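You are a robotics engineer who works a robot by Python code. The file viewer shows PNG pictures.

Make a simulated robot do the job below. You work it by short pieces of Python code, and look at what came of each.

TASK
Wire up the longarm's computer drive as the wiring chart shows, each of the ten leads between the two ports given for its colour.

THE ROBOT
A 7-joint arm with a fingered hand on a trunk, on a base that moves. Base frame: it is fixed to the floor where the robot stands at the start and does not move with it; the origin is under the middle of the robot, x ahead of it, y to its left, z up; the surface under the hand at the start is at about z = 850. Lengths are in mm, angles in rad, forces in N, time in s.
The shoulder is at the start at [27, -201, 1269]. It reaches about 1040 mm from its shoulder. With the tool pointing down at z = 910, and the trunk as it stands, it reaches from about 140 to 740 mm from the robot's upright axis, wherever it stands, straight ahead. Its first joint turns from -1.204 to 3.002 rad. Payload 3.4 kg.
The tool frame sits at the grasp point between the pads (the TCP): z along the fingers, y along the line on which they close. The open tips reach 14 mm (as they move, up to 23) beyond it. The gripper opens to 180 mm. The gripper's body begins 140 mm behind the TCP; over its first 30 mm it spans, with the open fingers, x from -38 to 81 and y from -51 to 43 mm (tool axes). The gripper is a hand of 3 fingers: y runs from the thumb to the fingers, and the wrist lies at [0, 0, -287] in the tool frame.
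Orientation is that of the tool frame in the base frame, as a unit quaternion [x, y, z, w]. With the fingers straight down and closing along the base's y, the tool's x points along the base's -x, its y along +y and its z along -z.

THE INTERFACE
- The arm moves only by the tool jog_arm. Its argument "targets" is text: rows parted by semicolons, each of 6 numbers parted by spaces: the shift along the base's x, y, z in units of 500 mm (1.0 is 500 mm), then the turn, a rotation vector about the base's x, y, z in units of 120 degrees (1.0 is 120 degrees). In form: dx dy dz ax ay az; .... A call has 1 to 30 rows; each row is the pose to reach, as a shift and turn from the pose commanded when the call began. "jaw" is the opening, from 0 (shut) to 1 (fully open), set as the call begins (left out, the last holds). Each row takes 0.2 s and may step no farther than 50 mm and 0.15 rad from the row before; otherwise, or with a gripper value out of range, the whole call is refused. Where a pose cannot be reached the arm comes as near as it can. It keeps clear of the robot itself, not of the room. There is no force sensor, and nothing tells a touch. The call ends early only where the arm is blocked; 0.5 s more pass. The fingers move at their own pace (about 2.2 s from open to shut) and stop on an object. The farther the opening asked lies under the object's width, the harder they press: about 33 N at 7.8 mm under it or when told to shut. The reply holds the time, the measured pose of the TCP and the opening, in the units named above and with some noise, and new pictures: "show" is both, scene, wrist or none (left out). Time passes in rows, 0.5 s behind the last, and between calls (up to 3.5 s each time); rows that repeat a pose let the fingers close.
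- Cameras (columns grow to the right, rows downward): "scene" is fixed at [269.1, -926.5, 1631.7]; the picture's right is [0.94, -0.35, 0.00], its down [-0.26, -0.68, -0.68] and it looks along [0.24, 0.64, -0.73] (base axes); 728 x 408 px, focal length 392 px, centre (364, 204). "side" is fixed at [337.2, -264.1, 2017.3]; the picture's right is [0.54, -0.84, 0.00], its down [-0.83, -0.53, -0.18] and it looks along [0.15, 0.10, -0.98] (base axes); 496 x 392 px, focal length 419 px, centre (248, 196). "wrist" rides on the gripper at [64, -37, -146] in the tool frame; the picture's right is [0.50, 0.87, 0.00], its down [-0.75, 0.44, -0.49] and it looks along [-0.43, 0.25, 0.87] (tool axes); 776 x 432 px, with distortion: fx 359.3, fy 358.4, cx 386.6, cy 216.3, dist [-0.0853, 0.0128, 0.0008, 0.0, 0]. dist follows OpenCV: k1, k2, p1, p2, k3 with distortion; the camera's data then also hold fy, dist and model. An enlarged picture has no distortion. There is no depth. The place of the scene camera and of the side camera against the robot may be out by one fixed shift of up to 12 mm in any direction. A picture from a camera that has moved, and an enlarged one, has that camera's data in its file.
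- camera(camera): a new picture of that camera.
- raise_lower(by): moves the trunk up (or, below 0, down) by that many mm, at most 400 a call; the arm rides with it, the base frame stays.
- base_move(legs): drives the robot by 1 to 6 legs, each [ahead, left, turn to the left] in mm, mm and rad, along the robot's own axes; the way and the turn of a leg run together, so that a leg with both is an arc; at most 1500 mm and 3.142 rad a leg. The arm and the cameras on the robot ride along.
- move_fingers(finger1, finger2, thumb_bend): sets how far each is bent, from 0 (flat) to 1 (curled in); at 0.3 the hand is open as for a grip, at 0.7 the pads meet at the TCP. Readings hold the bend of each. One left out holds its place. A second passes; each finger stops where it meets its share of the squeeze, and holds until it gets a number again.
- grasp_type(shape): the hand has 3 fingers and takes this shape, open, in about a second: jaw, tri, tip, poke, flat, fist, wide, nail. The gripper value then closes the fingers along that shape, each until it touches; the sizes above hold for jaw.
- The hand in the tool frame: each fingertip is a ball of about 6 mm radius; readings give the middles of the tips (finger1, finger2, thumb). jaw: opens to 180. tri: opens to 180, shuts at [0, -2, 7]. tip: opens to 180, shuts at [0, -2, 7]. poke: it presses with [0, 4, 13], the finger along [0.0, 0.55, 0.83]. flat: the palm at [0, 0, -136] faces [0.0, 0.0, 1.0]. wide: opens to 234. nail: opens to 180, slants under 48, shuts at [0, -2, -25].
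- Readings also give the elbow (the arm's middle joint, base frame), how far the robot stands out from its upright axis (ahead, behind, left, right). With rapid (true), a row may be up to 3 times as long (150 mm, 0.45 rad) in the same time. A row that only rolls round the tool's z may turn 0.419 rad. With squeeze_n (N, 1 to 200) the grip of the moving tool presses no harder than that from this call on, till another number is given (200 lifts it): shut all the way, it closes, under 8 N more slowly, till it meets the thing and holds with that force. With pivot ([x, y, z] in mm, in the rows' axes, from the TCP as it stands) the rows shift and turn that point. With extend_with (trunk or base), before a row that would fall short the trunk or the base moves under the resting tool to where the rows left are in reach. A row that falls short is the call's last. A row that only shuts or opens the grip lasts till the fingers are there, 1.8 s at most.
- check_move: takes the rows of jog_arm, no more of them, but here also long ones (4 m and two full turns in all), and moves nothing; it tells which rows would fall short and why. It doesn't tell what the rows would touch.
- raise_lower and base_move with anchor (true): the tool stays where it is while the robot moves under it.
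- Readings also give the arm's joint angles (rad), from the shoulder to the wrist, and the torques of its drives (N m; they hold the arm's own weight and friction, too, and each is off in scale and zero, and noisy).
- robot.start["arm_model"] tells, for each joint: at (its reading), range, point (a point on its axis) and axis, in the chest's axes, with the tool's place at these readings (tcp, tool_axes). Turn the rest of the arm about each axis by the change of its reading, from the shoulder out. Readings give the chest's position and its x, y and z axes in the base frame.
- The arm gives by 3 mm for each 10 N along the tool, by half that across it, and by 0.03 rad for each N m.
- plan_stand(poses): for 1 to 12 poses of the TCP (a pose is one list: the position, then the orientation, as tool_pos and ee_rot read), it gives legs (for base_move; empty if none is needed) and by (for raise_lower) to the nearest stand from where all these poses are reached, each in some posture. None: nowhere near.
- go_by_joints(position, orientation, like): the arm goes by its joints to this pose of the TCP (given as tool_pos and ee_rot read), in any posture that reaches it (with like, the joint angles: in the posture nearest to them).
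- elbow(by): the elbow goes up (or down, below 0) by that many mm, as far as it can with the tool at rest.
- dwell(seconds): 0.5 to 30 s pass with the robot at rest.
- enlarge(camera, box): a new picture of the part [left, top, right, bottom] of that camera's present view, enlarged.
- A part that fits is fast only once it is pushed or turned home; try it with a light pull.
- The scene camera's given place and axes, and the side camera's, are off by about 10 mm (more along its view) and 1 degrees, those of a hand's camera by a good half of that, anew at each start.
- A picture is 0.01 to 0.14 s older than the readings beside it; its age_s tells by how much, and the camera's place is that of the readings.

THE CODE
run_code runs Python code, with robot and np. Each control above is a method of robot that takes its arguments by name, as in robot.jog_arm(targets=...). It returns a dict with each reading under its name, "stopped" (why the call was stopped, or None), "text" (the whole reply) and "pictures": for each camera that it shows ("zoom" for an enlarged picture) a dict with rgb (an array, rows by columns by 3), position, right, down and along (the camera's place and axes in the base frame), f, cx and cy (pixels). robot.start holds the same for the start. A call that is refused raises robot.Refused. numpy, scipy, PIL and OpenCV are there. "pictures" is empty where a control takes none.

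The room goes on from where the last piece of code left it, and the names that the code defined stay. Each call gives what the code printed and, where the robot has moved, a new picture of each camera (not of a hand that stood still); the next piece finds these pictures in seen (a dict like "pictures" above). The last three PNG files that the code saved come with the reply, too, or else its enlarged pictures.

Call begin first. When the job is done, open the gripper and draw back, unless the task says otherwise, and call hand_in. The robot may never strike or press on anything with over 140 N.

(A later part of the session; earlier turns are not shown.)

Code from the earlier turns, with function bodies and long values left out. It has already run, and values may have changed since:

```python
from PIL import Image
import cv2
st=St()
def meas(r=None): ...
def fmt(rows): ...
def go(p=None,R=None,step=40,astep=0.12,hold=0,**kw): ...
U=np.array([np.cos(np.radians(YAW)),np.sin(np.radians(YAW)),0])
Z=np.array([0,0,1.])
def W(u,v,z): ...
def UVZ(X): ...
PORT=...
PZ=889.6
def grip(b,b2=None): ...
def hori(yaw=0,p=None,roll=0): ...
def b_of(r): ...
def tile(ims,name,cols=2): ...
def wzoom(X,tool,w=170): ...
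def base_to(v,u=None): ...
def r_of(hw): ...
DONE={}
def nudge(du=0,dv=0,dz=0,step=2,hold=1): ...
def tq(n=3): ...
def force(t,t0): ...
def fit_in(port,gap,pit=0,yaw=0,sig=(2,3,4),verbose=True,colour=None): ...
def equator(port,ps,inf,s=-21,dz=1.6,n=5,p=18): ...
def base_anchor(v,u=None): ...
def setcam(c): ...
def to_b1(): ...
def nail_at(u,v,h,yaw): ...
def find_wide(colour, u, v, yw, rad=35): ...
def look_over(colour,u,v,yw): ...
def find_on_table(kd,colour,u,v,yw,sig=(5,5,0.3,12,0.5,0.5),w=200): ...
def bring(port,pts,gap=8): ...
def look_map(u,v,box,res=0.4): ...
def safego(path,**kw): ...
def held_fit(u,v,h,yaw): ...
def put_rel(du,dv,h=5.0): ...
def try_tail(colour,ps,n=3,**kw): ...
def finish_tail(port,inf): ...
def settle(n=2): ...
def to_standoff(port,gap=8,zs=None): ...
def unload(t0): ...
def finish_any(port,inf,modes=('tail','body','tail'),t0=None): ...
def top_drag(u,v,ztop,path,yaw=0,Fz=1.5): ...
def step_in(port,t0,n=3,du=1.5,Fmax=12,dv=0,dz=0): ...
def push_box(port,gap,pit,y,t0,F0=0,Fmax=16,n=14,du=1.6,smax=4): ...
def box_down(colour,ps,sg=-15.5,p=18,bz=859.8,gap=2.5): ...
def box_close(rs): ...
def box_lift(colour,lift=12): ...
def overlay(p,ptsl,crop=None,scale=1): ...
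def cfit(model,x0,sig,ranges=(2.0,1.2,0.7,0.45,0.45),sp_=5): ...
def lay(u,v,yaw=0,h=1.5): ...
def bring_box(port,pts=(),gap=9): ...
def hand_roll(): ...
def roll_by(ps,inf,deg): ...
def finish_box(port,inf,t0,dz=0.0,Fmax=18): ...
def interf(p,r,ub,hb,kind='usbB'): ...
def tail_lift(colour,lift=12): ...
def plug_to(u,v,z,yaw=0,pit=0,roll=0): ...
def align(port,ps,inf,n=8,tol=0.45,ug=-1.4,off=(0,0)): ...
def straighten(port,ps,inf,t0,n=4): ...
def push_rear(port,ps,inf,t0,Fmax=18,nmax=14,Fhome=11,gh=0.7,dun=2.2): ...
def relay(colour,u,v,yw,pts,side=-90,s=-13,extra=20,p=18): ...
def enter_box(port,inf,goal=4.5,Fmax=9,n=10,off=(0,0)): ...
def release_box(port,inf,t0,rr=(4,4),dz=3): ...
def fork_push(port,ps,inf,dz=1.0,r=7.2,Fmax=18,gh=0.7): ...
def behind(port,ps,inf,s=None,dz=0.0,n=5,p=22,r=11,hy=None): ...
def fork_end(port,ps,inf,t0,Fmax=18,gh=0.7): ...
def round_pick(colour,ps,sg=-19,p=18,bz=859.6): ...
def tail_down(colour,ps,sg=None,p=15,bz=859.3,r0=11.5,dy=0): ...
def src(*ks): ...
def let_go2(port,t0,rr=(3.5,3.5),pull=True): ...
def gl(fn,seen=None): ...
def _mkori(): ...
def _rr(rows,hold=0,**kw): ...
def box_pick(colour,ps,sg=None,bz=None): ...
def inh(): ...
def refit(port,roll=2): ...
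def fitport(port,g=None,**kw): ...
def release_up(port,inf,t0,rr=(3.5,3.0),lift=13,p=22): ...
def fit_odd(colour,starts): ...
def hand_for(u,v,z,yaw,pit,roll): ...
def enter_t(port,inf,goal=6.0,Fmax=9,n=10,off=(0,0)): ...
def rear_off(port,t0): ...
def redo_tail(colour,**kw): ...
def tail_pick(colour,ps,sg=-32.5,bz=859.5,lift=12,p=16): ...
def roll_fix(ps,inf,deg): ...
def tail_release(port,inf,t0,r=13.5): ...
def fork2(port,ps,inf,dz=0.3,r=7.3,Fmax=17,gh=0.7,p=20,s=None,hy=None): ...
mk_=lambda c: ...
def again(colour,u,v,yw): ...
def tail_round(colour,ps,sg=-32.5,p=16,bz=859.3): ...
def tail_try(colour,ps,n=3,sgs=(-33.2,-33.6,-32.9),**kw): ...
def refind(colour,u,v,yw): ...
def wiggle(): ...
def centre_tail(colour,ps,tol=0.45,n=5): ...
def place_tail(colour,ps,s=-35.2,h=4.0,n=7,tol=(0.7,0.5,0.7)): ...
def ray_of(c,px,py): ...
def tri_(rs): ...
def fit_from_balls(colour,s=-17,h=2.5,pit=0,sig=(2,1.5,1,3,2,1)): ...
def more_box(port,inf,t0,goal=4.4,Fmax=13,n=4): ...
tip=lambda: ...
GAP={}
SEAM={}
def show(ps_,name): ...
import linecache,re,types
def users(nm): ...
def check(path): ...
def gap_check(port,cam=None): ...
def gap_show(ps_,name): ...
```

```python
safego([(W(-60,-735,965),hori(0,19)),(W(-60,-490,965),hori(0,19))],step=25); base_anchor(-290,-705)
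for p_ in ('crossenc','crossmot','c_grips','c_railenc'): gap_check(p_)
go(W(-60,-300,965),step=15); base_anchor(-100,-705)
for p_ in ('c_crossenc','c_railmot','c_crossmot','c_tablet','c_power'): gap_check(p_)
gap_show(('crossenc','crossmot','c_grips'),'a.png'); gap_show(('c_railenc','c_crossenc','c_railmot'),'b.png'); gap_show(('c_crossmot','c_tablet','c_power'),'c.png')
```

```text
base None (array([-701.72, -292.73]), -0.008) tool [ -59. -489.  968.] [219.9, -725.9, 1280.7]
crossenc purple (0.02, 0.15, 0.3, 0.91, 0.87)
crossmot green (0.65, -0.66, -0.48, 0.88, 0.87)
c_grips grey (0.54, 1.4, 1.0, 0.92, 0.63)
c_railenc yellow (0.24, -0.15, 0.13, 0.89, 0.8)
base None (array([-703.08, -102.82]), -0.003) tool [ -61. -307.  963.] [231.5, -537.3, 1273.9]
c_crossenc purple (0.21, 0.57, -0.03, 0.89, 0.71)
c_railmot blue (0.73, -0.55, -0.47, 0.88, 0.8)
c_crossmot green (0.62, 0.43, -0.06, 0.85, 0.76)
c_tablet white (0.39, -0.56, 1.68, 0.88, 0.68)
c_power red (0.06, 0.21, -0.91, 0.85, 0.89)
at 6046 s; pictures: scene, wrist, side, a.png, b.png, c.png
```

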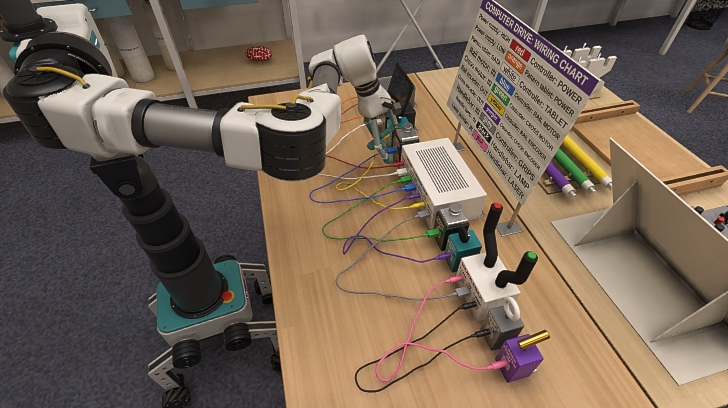

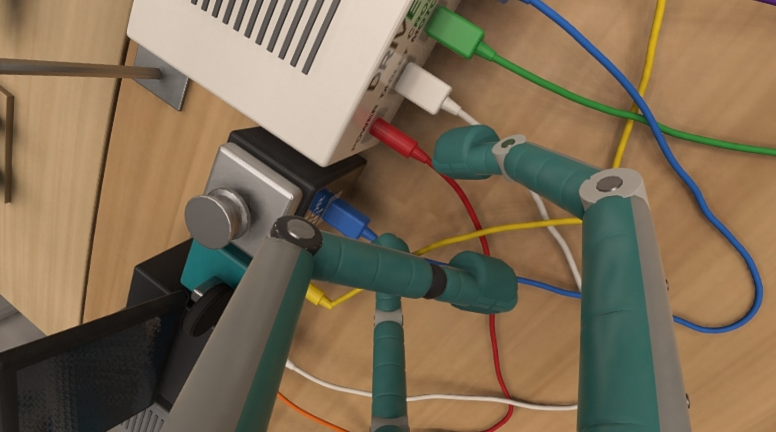

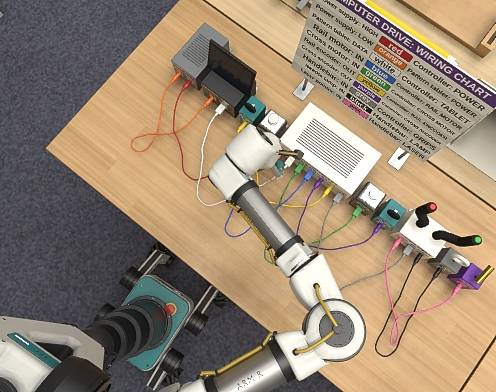

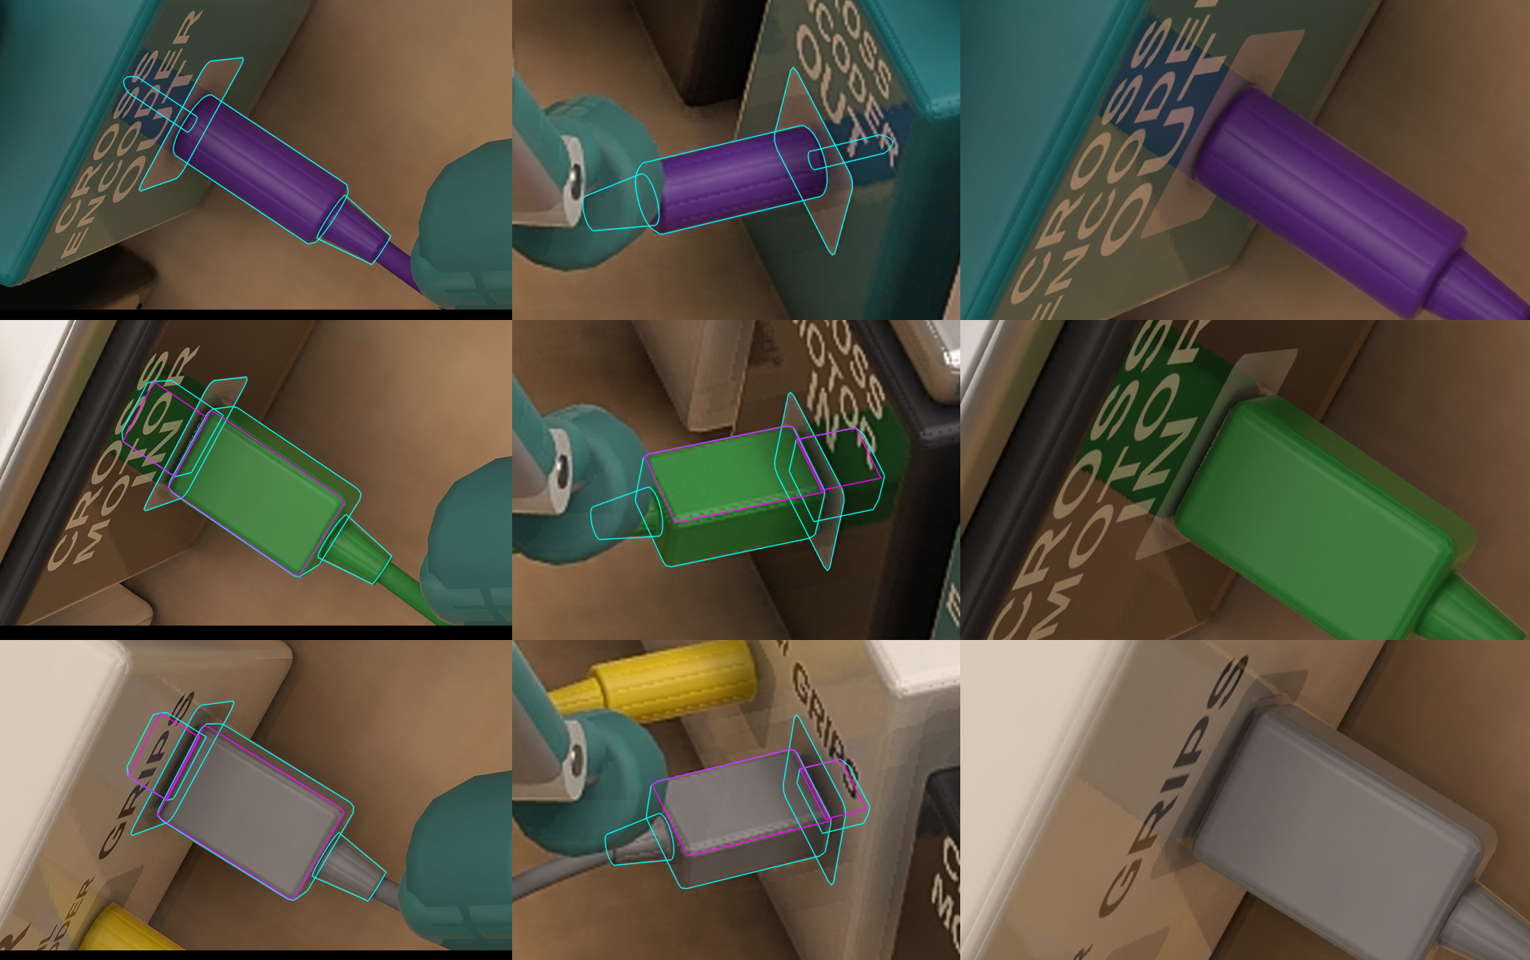

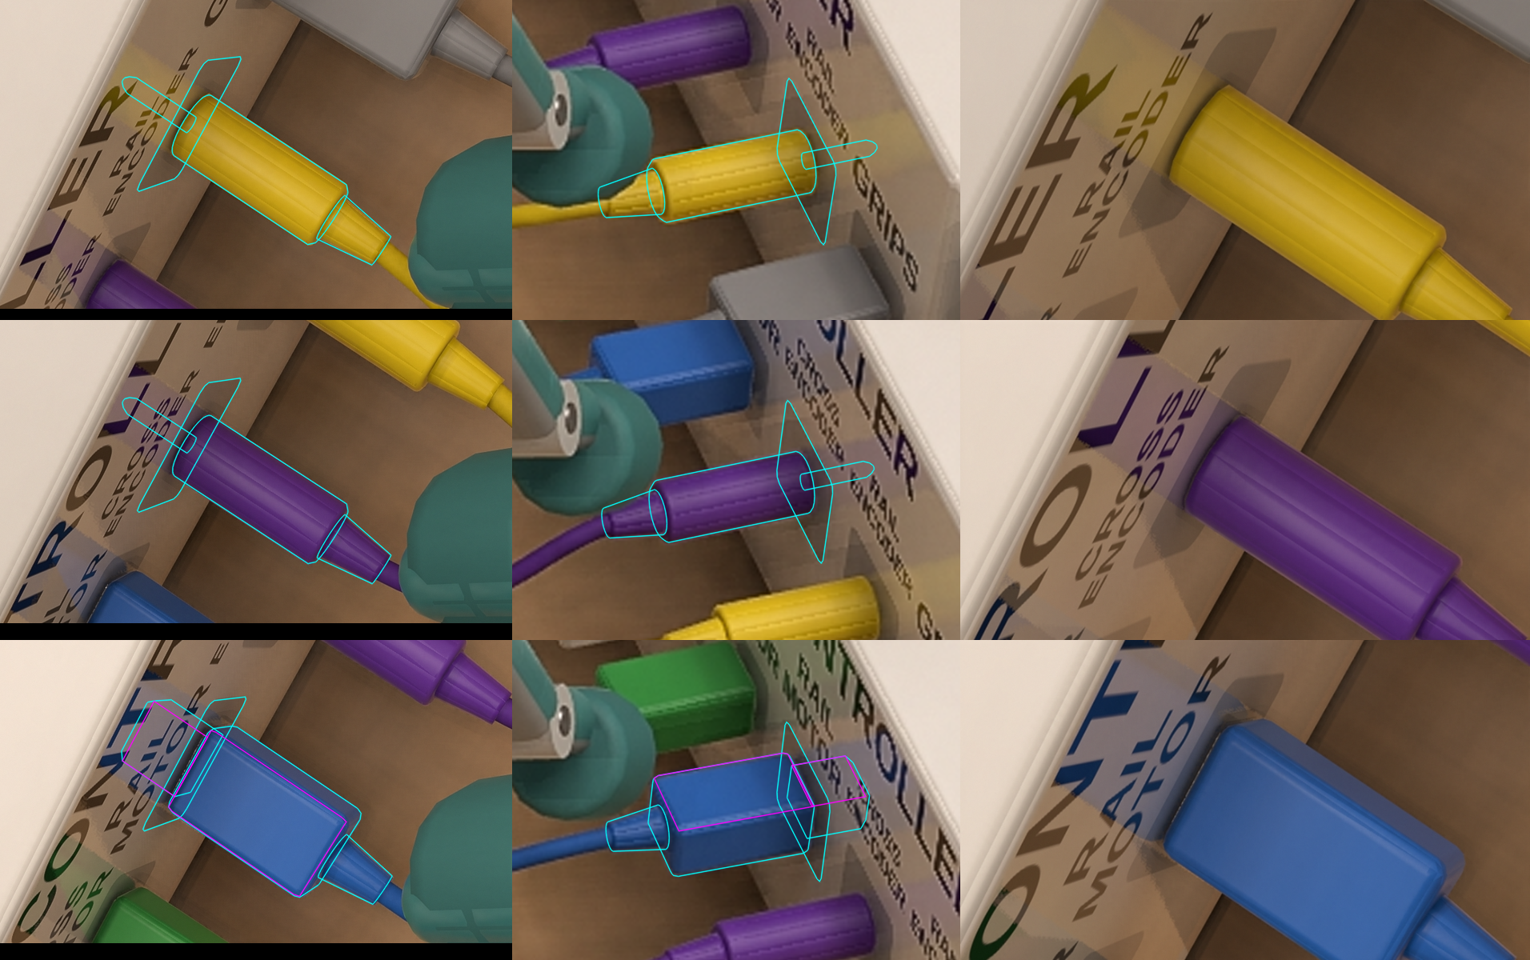

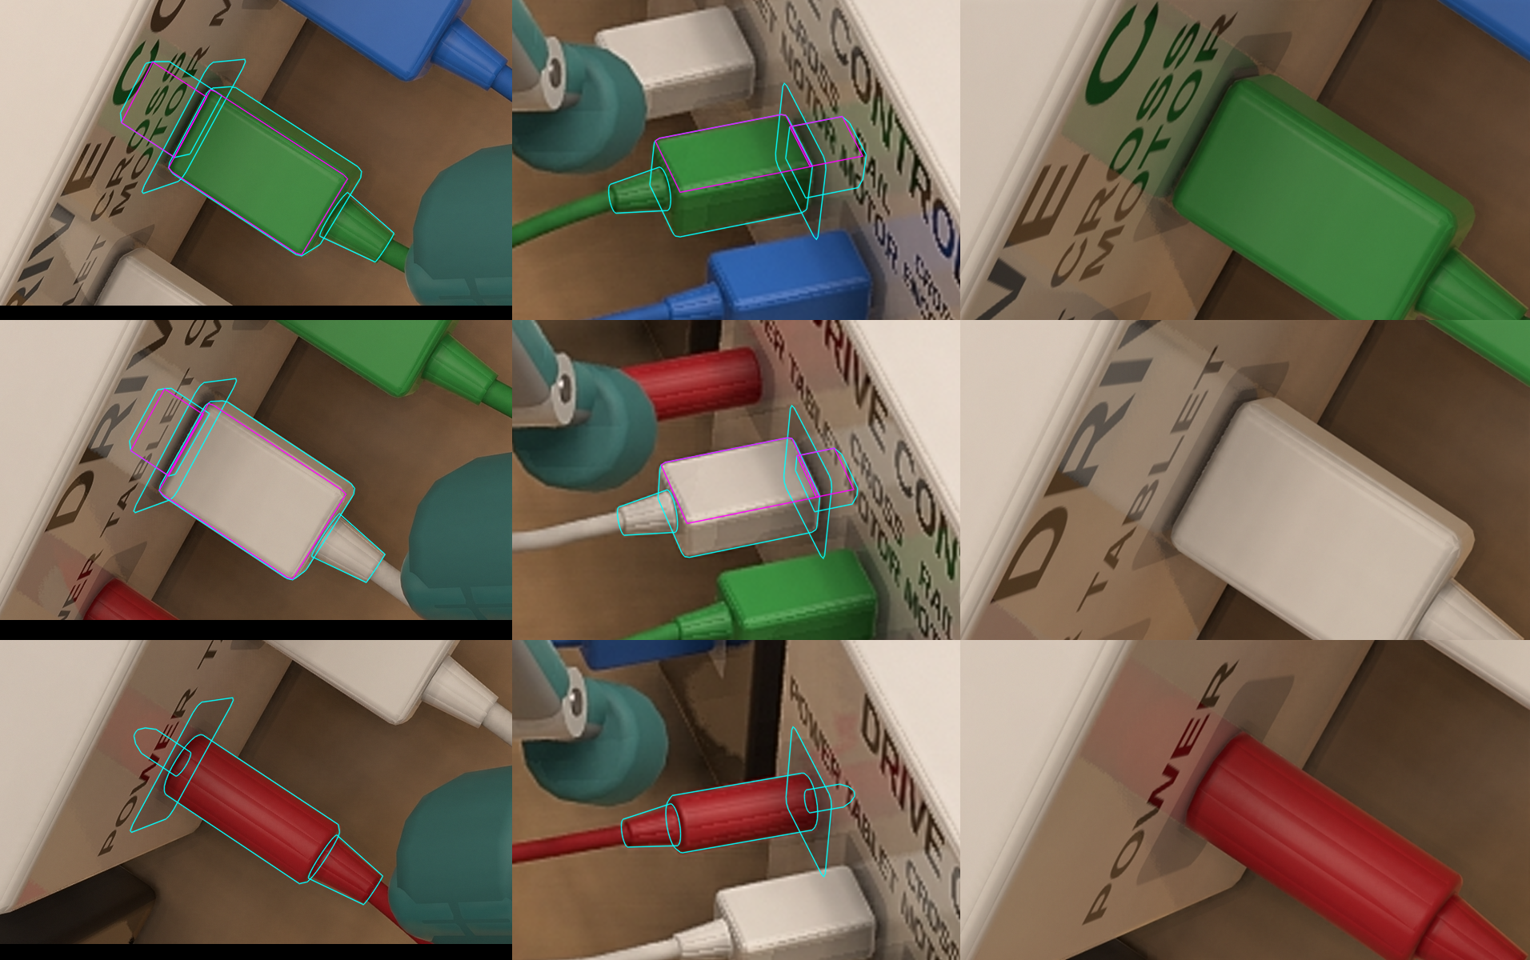

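```python
go(W(-60,-140,965),step=15); base_anchor(100,-705)
for p_ in ('railmot','railenc','tab_data','tab_power'): gap_check(p_)
go(W(-60,110,965),step=15); base_anchor(320,-705)
for p_ in ('ps_high','ps_low'): gap_check(p_)
gap_show(('railmot','railenc','tab_data'),'a.png'); gap_show(('tab_power','ps_high','ps_low'),'b.png')
```

```text
base None (array([-712.35,   91.82]), 0.005) tool [ -57. -146.  964.] [229.3, -354.2, 1273.7]
railmot blue (0.5, 0.5, -1.19, 0.88, 0.74)
railenc yellow (0.1, 0.49, -1.01, 0.83, 0.76)
tab_data white (0.45, -0.43, 0.64, 0.92, 0.58)
tab_power orange (0.28, -3.17, -0.44, 0.83, 0.66)
base None (array([-702.08,  330.22]), -0.002) tool [-60. 116. 965.] [275.5, -113.8, 1266.1]
ps_high red (-0.13, 0.88, 0.26, 0.86, 0.51)
ps_low orange (-0.02, 0.22, 0.73, 0.88, 0.64)
at 6066 s; pictures: scene, wrist, side, a.png, b.png
```

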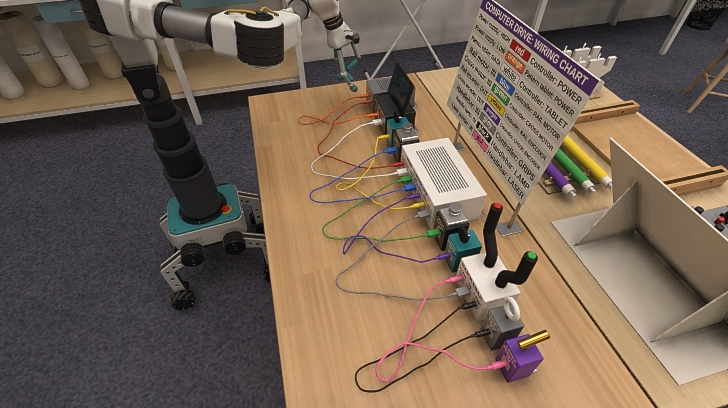

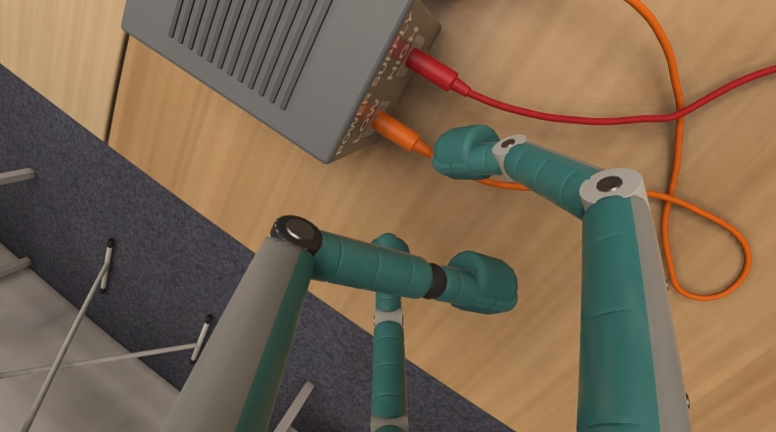

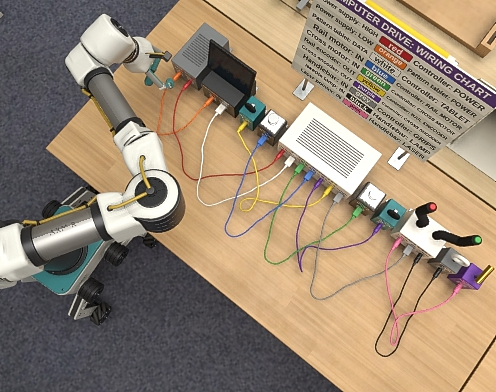

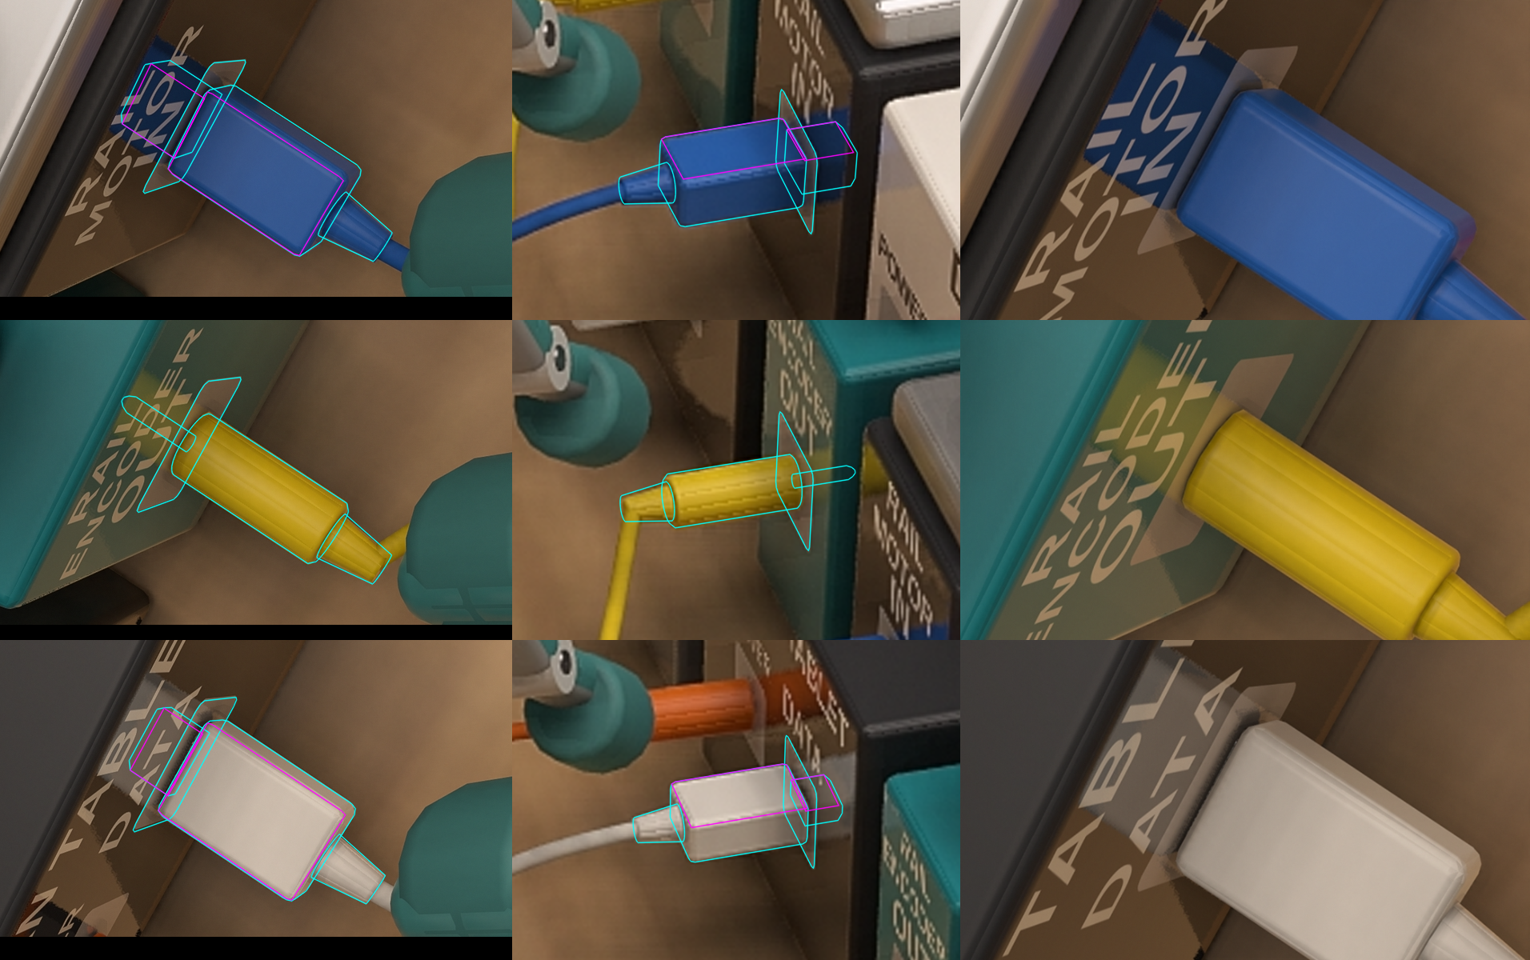

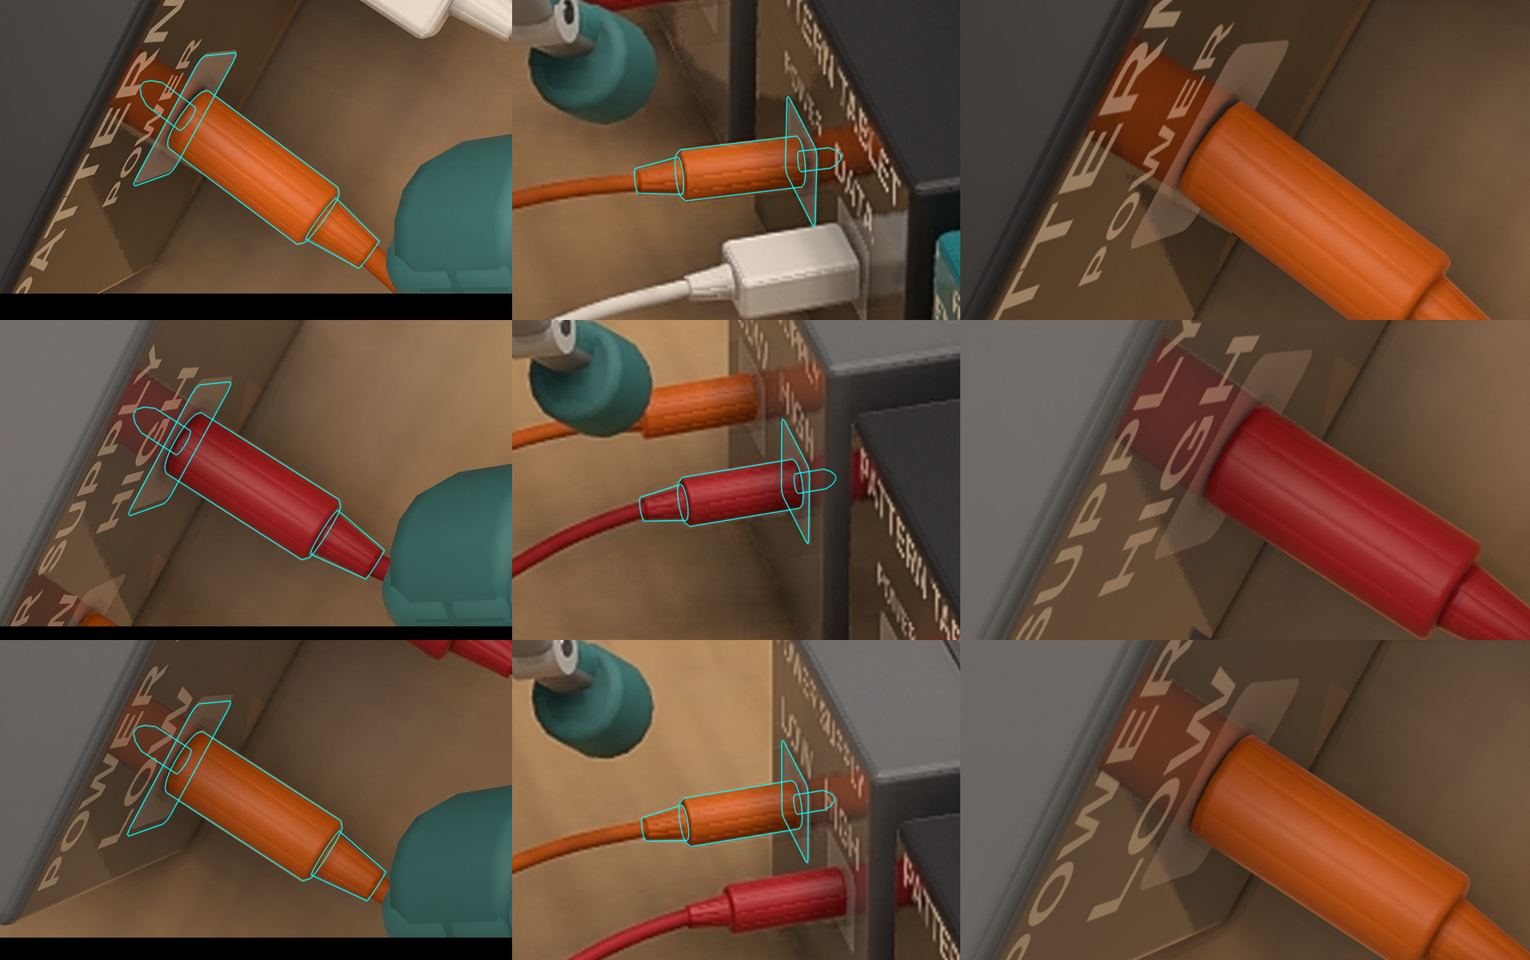

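```python
port='tab_power'; st.colour='orange'; setcam('scene')
go(W(-60,200,965),step=15); safego([(W(-60,92,965),hori(0,19))],step=20); base_anchor(230,-700)
grip(b_of(r_of(5.8)+3.5)); go(W(-38,92.2,920),hori(0,20),step=8,hold=1)
ps,inf,im=fit_in(port,0.3,0,-2,sig=(1.0,1.5,1.5))
ps,inf,im1=equator(port,ps,inf,s=-22,dz=1.0,p=20); tile([im,im1],'a.png',1)
```

```text
base None (array([-696.35,  228.48]), -0.002) tool [-56.  90. 964.] [311.8, -174.2, 1266.6]
gap 0.5 depth 9.0 yaw -2.9 pit -1.2 roll -0.0 off [-0.3  0. ] inl 0.85 ncc 0.67 score 765 dt [ 0.5 -0.2  0.1] balls [-43.9 -17.1  20.4] [-45.5  14.8  19.6]
gap 0.2 depth 9.3 yaw -3.4 pit 0.1 roll -0.0 off [-0.2 -0.1] inl 0.77 ncc 0.56 score 557 dt [ 1.4 -0.4  0.5] balls [-23.5 -16.3   2. ] [-23.8  15.6   1.3]
gap 0.2 depth 9.3 yaw -3.5 pit 1.0 roll 0.0 off [-0.1 -0. ] inl 0.78 ncc 0.57 score 617 dt [ 1.2 -0.5  0.5] balls [-24.1 -15.7   0.4] [-24.5  16.2  -0.4]
  residual [-0.1 -0.3  0.1]
at 6077 s; pictures: scene, wrist, side, a.png
```

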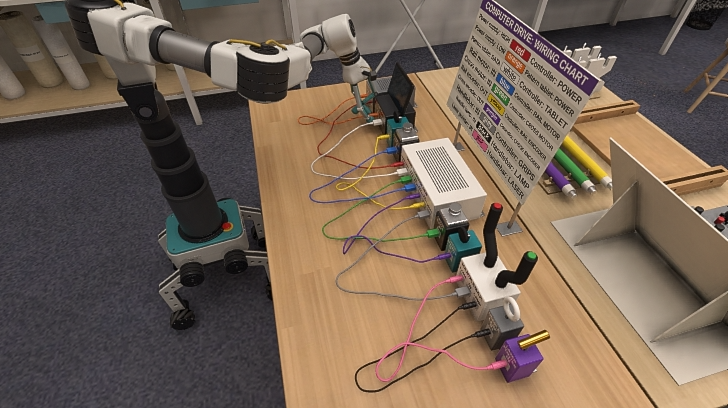

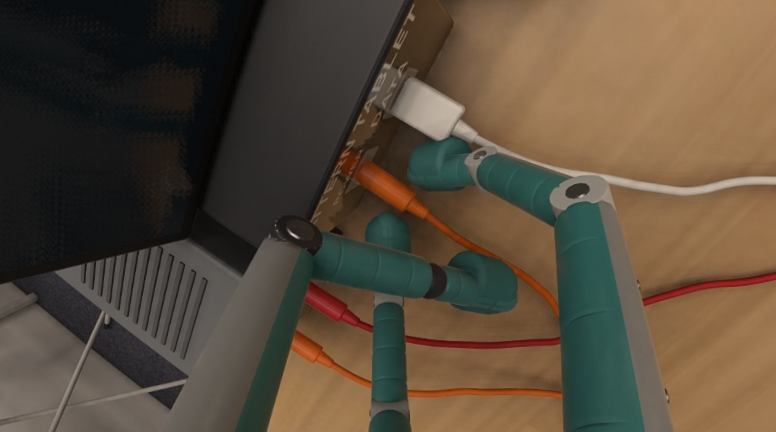

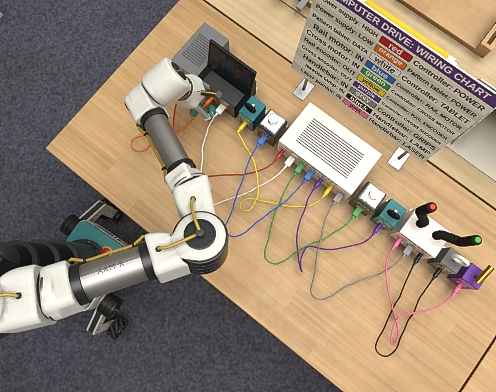

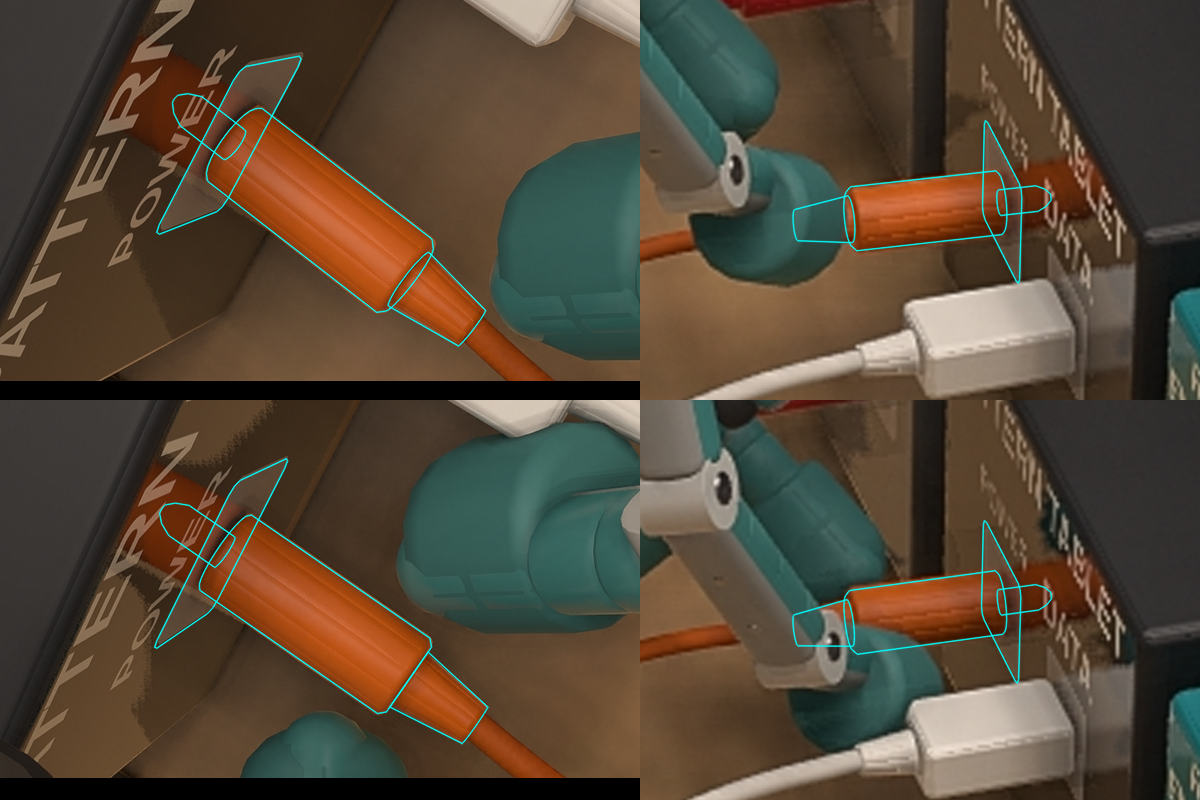

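```python
t0=tq(3); grip(0.71); print(st.last['fingertips'][:2],force(tq(2),t0).round(1))
ps,inf,im=fit_in(port,0.2,0,-3,sig=(1,2,2)); ims=[im]
for k in range(6):
    L=22; nudge(1.3,float(np.clip(L*np.radians(inf['yaw'])*0.7,-0.9,0.9)),0,step=1); F=force(tq(2),t0)
    ps,inf,im=fit_in(port,0.2,0.5*inf['pit'],0.5*inf['yaw'],sig=(1,2,2)); ims.append(im); print('    F',F.round(1))
    if F[0]>11.5: break
tile(ims[-1:],'a.png',1)
```

```text
[[9.4, 2.9, 7.9], [-8.7, 3.2, 8.0]] [4.4 0.5 0.4]
gap 0.3 depth 9.2 yaw -3.0 pit 0.8 roll -0.0 off [-0.2 -0. ] inl 0.77 ncc 0.59 score 426 dt [ 2.2 -0.6  0.4] balls [-21.4 -10.    0.5] [-21.    9.2   1.2]
gap 0.2 depth 9.3 yaw -2.1 pit 2.4 roll -0.0 off [-0.4 -0.1] inl 0.79 ncc 0.56 score 373 dt [ 0.9 -0.8  0.3] balls [-20.7 -10.    0.8] [-20.6   9.8   1.5]
    F [ 6.8 -0.2 -1. ]
gap 0.1 depth 9.4 yaw -2.4 pit 3.5 roll 0.0 off [-0.3 -0.1] inl 0.80 ncc 0.57 score 391 dt [ 2.  -1.2  0.7] balls [-20.5  -9.2   1.5] [-20.1   8.2   2.5]
    F [ 8.5 -0.2 -1.3]
gap 0.1 depth 9.4 yaw -1.7 pit 3.3 roll 0.0 off [-0.4 -0.1] inl 0.80 ncc 0.56 score 363 dt [ 1.9 -1.4  0.9] balls [-20.2  -9.4   1.8] [-20.    9.    1.9]
    F [ 8.1 -1.1 -0.6]
gap 0.1 depth 9.4 yaw -1.1 pit 3.4 roll -0.0 off [-0.5 -0.1] inl 0.81 ncc 0.56 score 382 dt [ 1.1 -2.2  0. ] balls [-21.2  -9.3   1.3] [-20.6   8.    2.3]
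    F [ 9.6 -0.5 -0.8]
gap 0.0 depth 9.5 yaw -1.0 pit 4.2 roll 0.0 off [-0.4 -0.2] inl 0.76 ncc 0.52 score 352 dt [0.3 0.3 0.1] balls [-21.2 -10.1   1.4] [-20.8   9.1   2.1]
    F [11.7 -0.5 -2.1]
at 6086 s; pictures: scene, wrist, side, a.png
```

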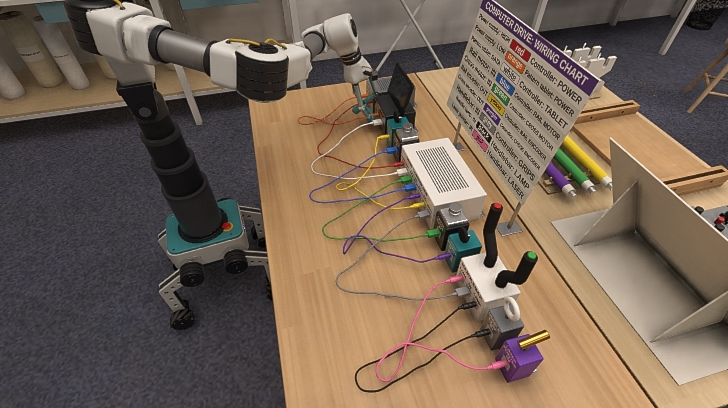

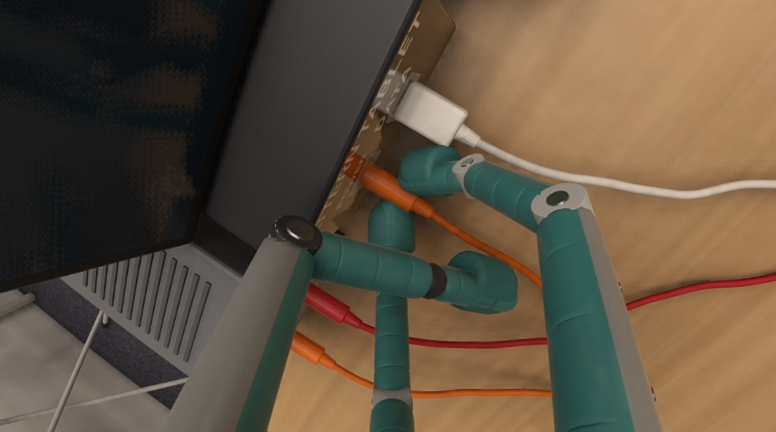

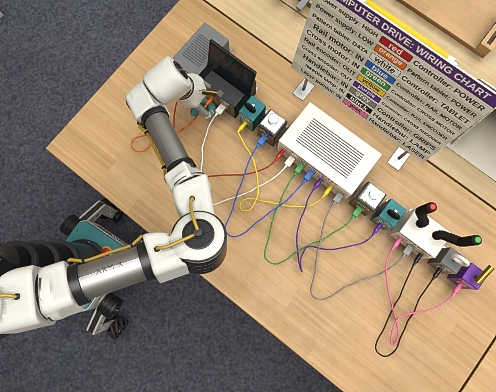

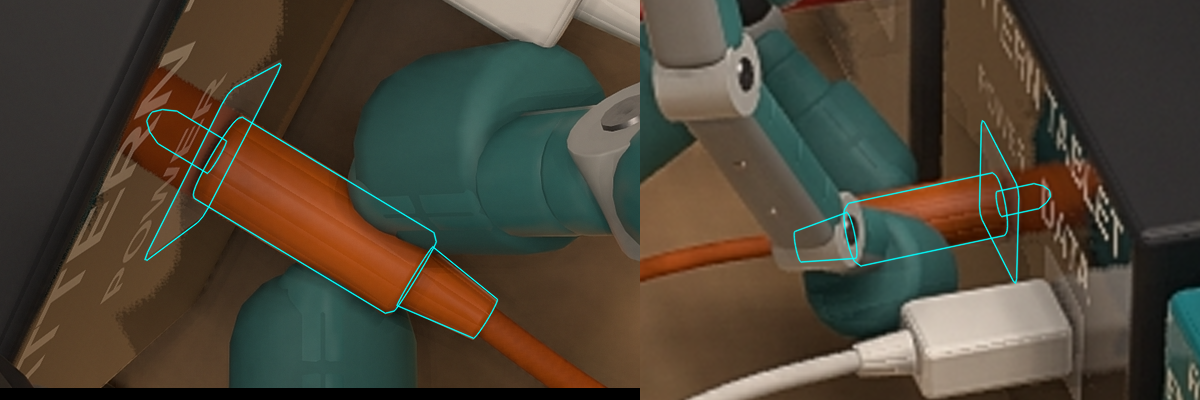

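```python
for k in range(4):
    nudge(0.2,float(np.clip(22*np.radians(inf['yaw'])*0.7,-0.6,0.6)),float(np.clip(22*np.radians(inf['pit'])*0.7,-1,1)),step=1); F=force(tq(2),t0)
    ps,inf,im=fit_in(port,0.1,0.5*inf['pit'],0.5*inf['yaw'],sig=(1,2,2)); print('    F',F.round(1))
    if abs(inf['pit'])<1.5: break
ps,inf,im=let_go2(port,t0,rr=(1.5,3.5),pull=False); grip(b_of(30)); go(st.p+Z*20-U*5,step=8)
for p_ in ('tab_power','tab_data'): gap_check(p_)
gap_show(('tab_power','tab_data'),'a.png')
```

```text
gap 0.0 depth 9.5 yaw -0.6 pit 3.7 roll 0.0 off [-0.5 -0.1] inl 0.78 ncc 0.53 score 365 dt [0.2 0.3 0.2] balls [-21.5 -10.2   1.6] [-21.1   9.    2.4]
    F [10.  -1.3 -0.9]
gap -0.2 depth 9.7 yaw -0.0 pit 2.2 roll -0.0 off [-0.6 -0.1] inl 0.76 ncc 0.54 score 357 dt [ 1.  -0.7  0.2] balls [-21.4 -10.1   1.5] [-20.8   9.    2.3]
    F [ 9.8 -1.4  0.6]
gap -0.2 depth 9.7 yaw 0.1 pit 1.4 roll -0.0 off [-0.5 -0.1] inl 0.81 ncc 0.54 score 356 dt [ 1.1 -0.7  0.1] balls [-19.4  -9.    1.1] [-20.3   9.2   2. ]
    F [11.1 -0.9 -0.3]
  pull [ 2.8 -1.4  0.9]
gap -0.1 depth 9.6 yaw 0.4 pit -1.0 roll -0.0 off [-0.3 -0.1] inl 0.88 ncc 0.69 score 656 dt [2.3 0.3 0.3] balls [-39.5 -14.3  27.6] [-40.5  13.6  26.7]
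tab_power orange (-0.1, 0.1, -0.48, 0.84, 0.66)
tab_data white (0.52, -0.51, 0.63, 0.92, 0.6)
at 6099 s; pictures: scene, wrist, side, a.png
```

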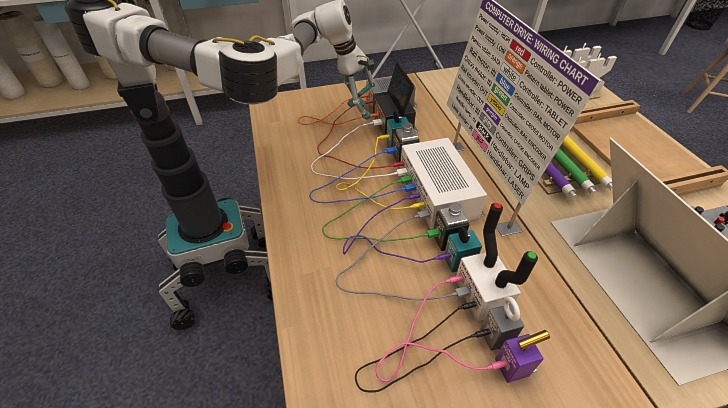

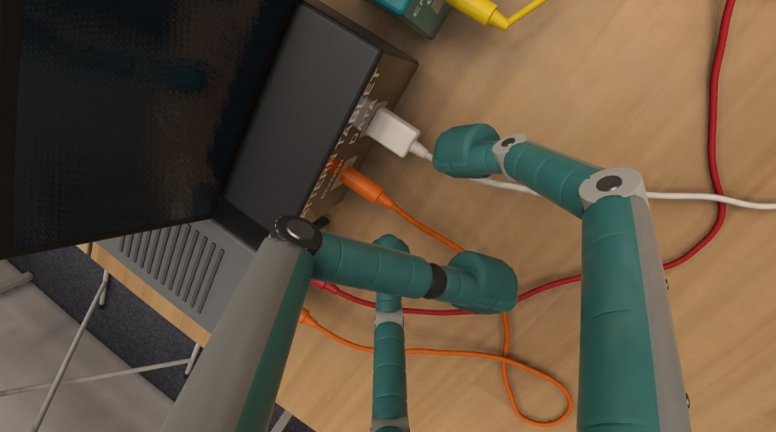

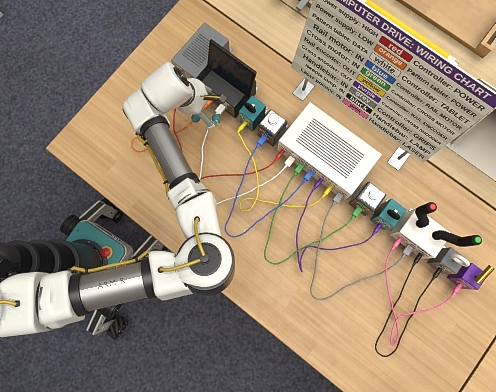

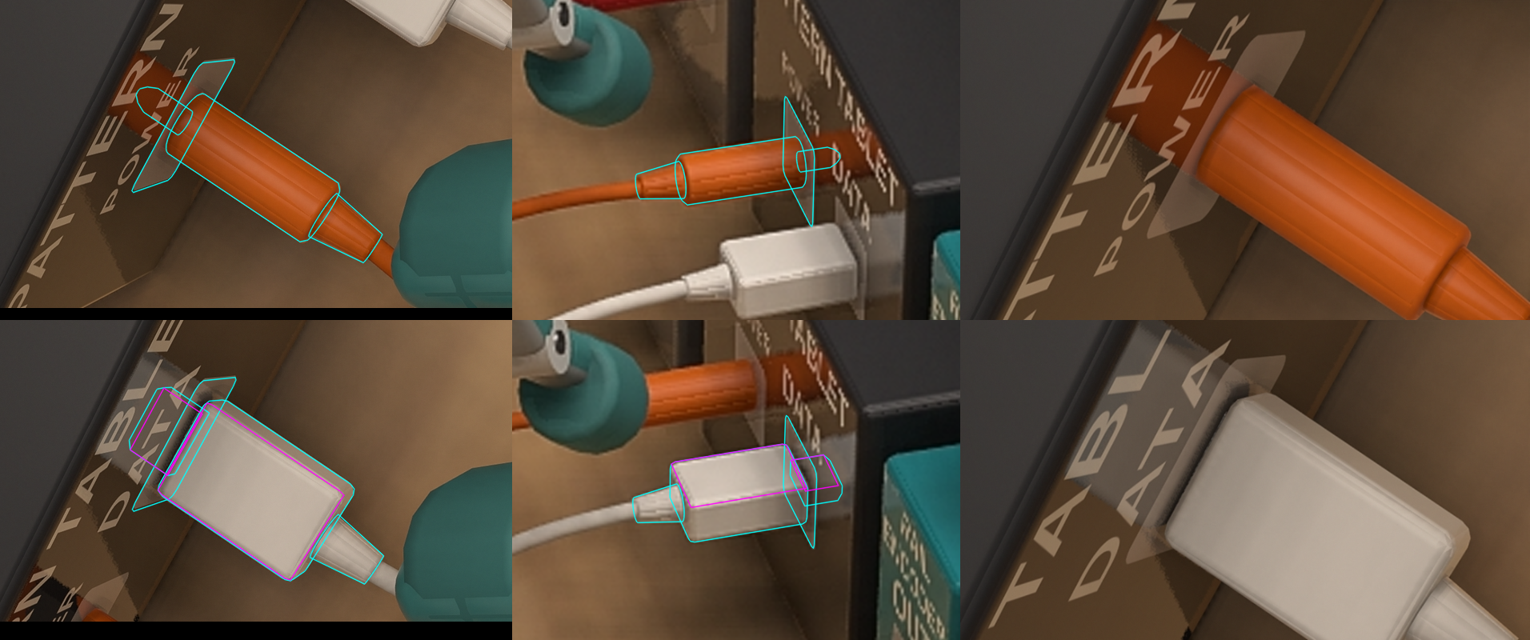

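```python
safego([(W(-70,60,1010),hori(0,17)),(W(-250,110,1090),hori(0,10))],step=25)
st.last=robot.grasp_type(shape='jaw'); st.last=robot.jog_arm(targets='0 0 0 0 0 0',jaw=1.0); st.last=robot.dwell(seconds=3.0)
base_to(330,-850); st.last=robot.dwell(seconds=5.0)
print(st.last['width'],UVZ(meas()[0]).round(0))
zc=robot.enlarge(camera='scene',box=[400,-0,680,200])['pictures']['zoom']['rgb']; zd=robot.enlarge(camera='side',box=[280,0,496,170])['pictures']['zoom']['rgb']
tile([zc,zd],'a.png',2)
s1=robot.camera(camera='side')['pictures']['side']['rgb']; c1=robot.camera(camera='scene')['pictures']['scene']['rgb']
P0_=robot.start['pictures']; print(P0_.keys())
tile([P0_['scene']['rgb'],c1]+([P0_['side']['rgb'],s1] if 'side' in P0_ else []),'b.png',2)
qs=[robot.enlarge(camera='side',box=b_)['pictures']['zoom']['rgb'] for b_ in ([125,45,305,187],[215,115,395,257],[316,215,496,357])]
tile(qs,'c.png',3)
```

```text
base None [-128.1, 412.9, 0.001] (array([-849.7 ,  330.16]), 0.001) tool [-400.95  207.01 1087.2 ]
179.8 [-402.  215. 1089.]
dict_keys(['scene', 'wrist', 'side'])
at 6114 s; pictures: scene, wrist, side, a.png, b.png, c.png
```

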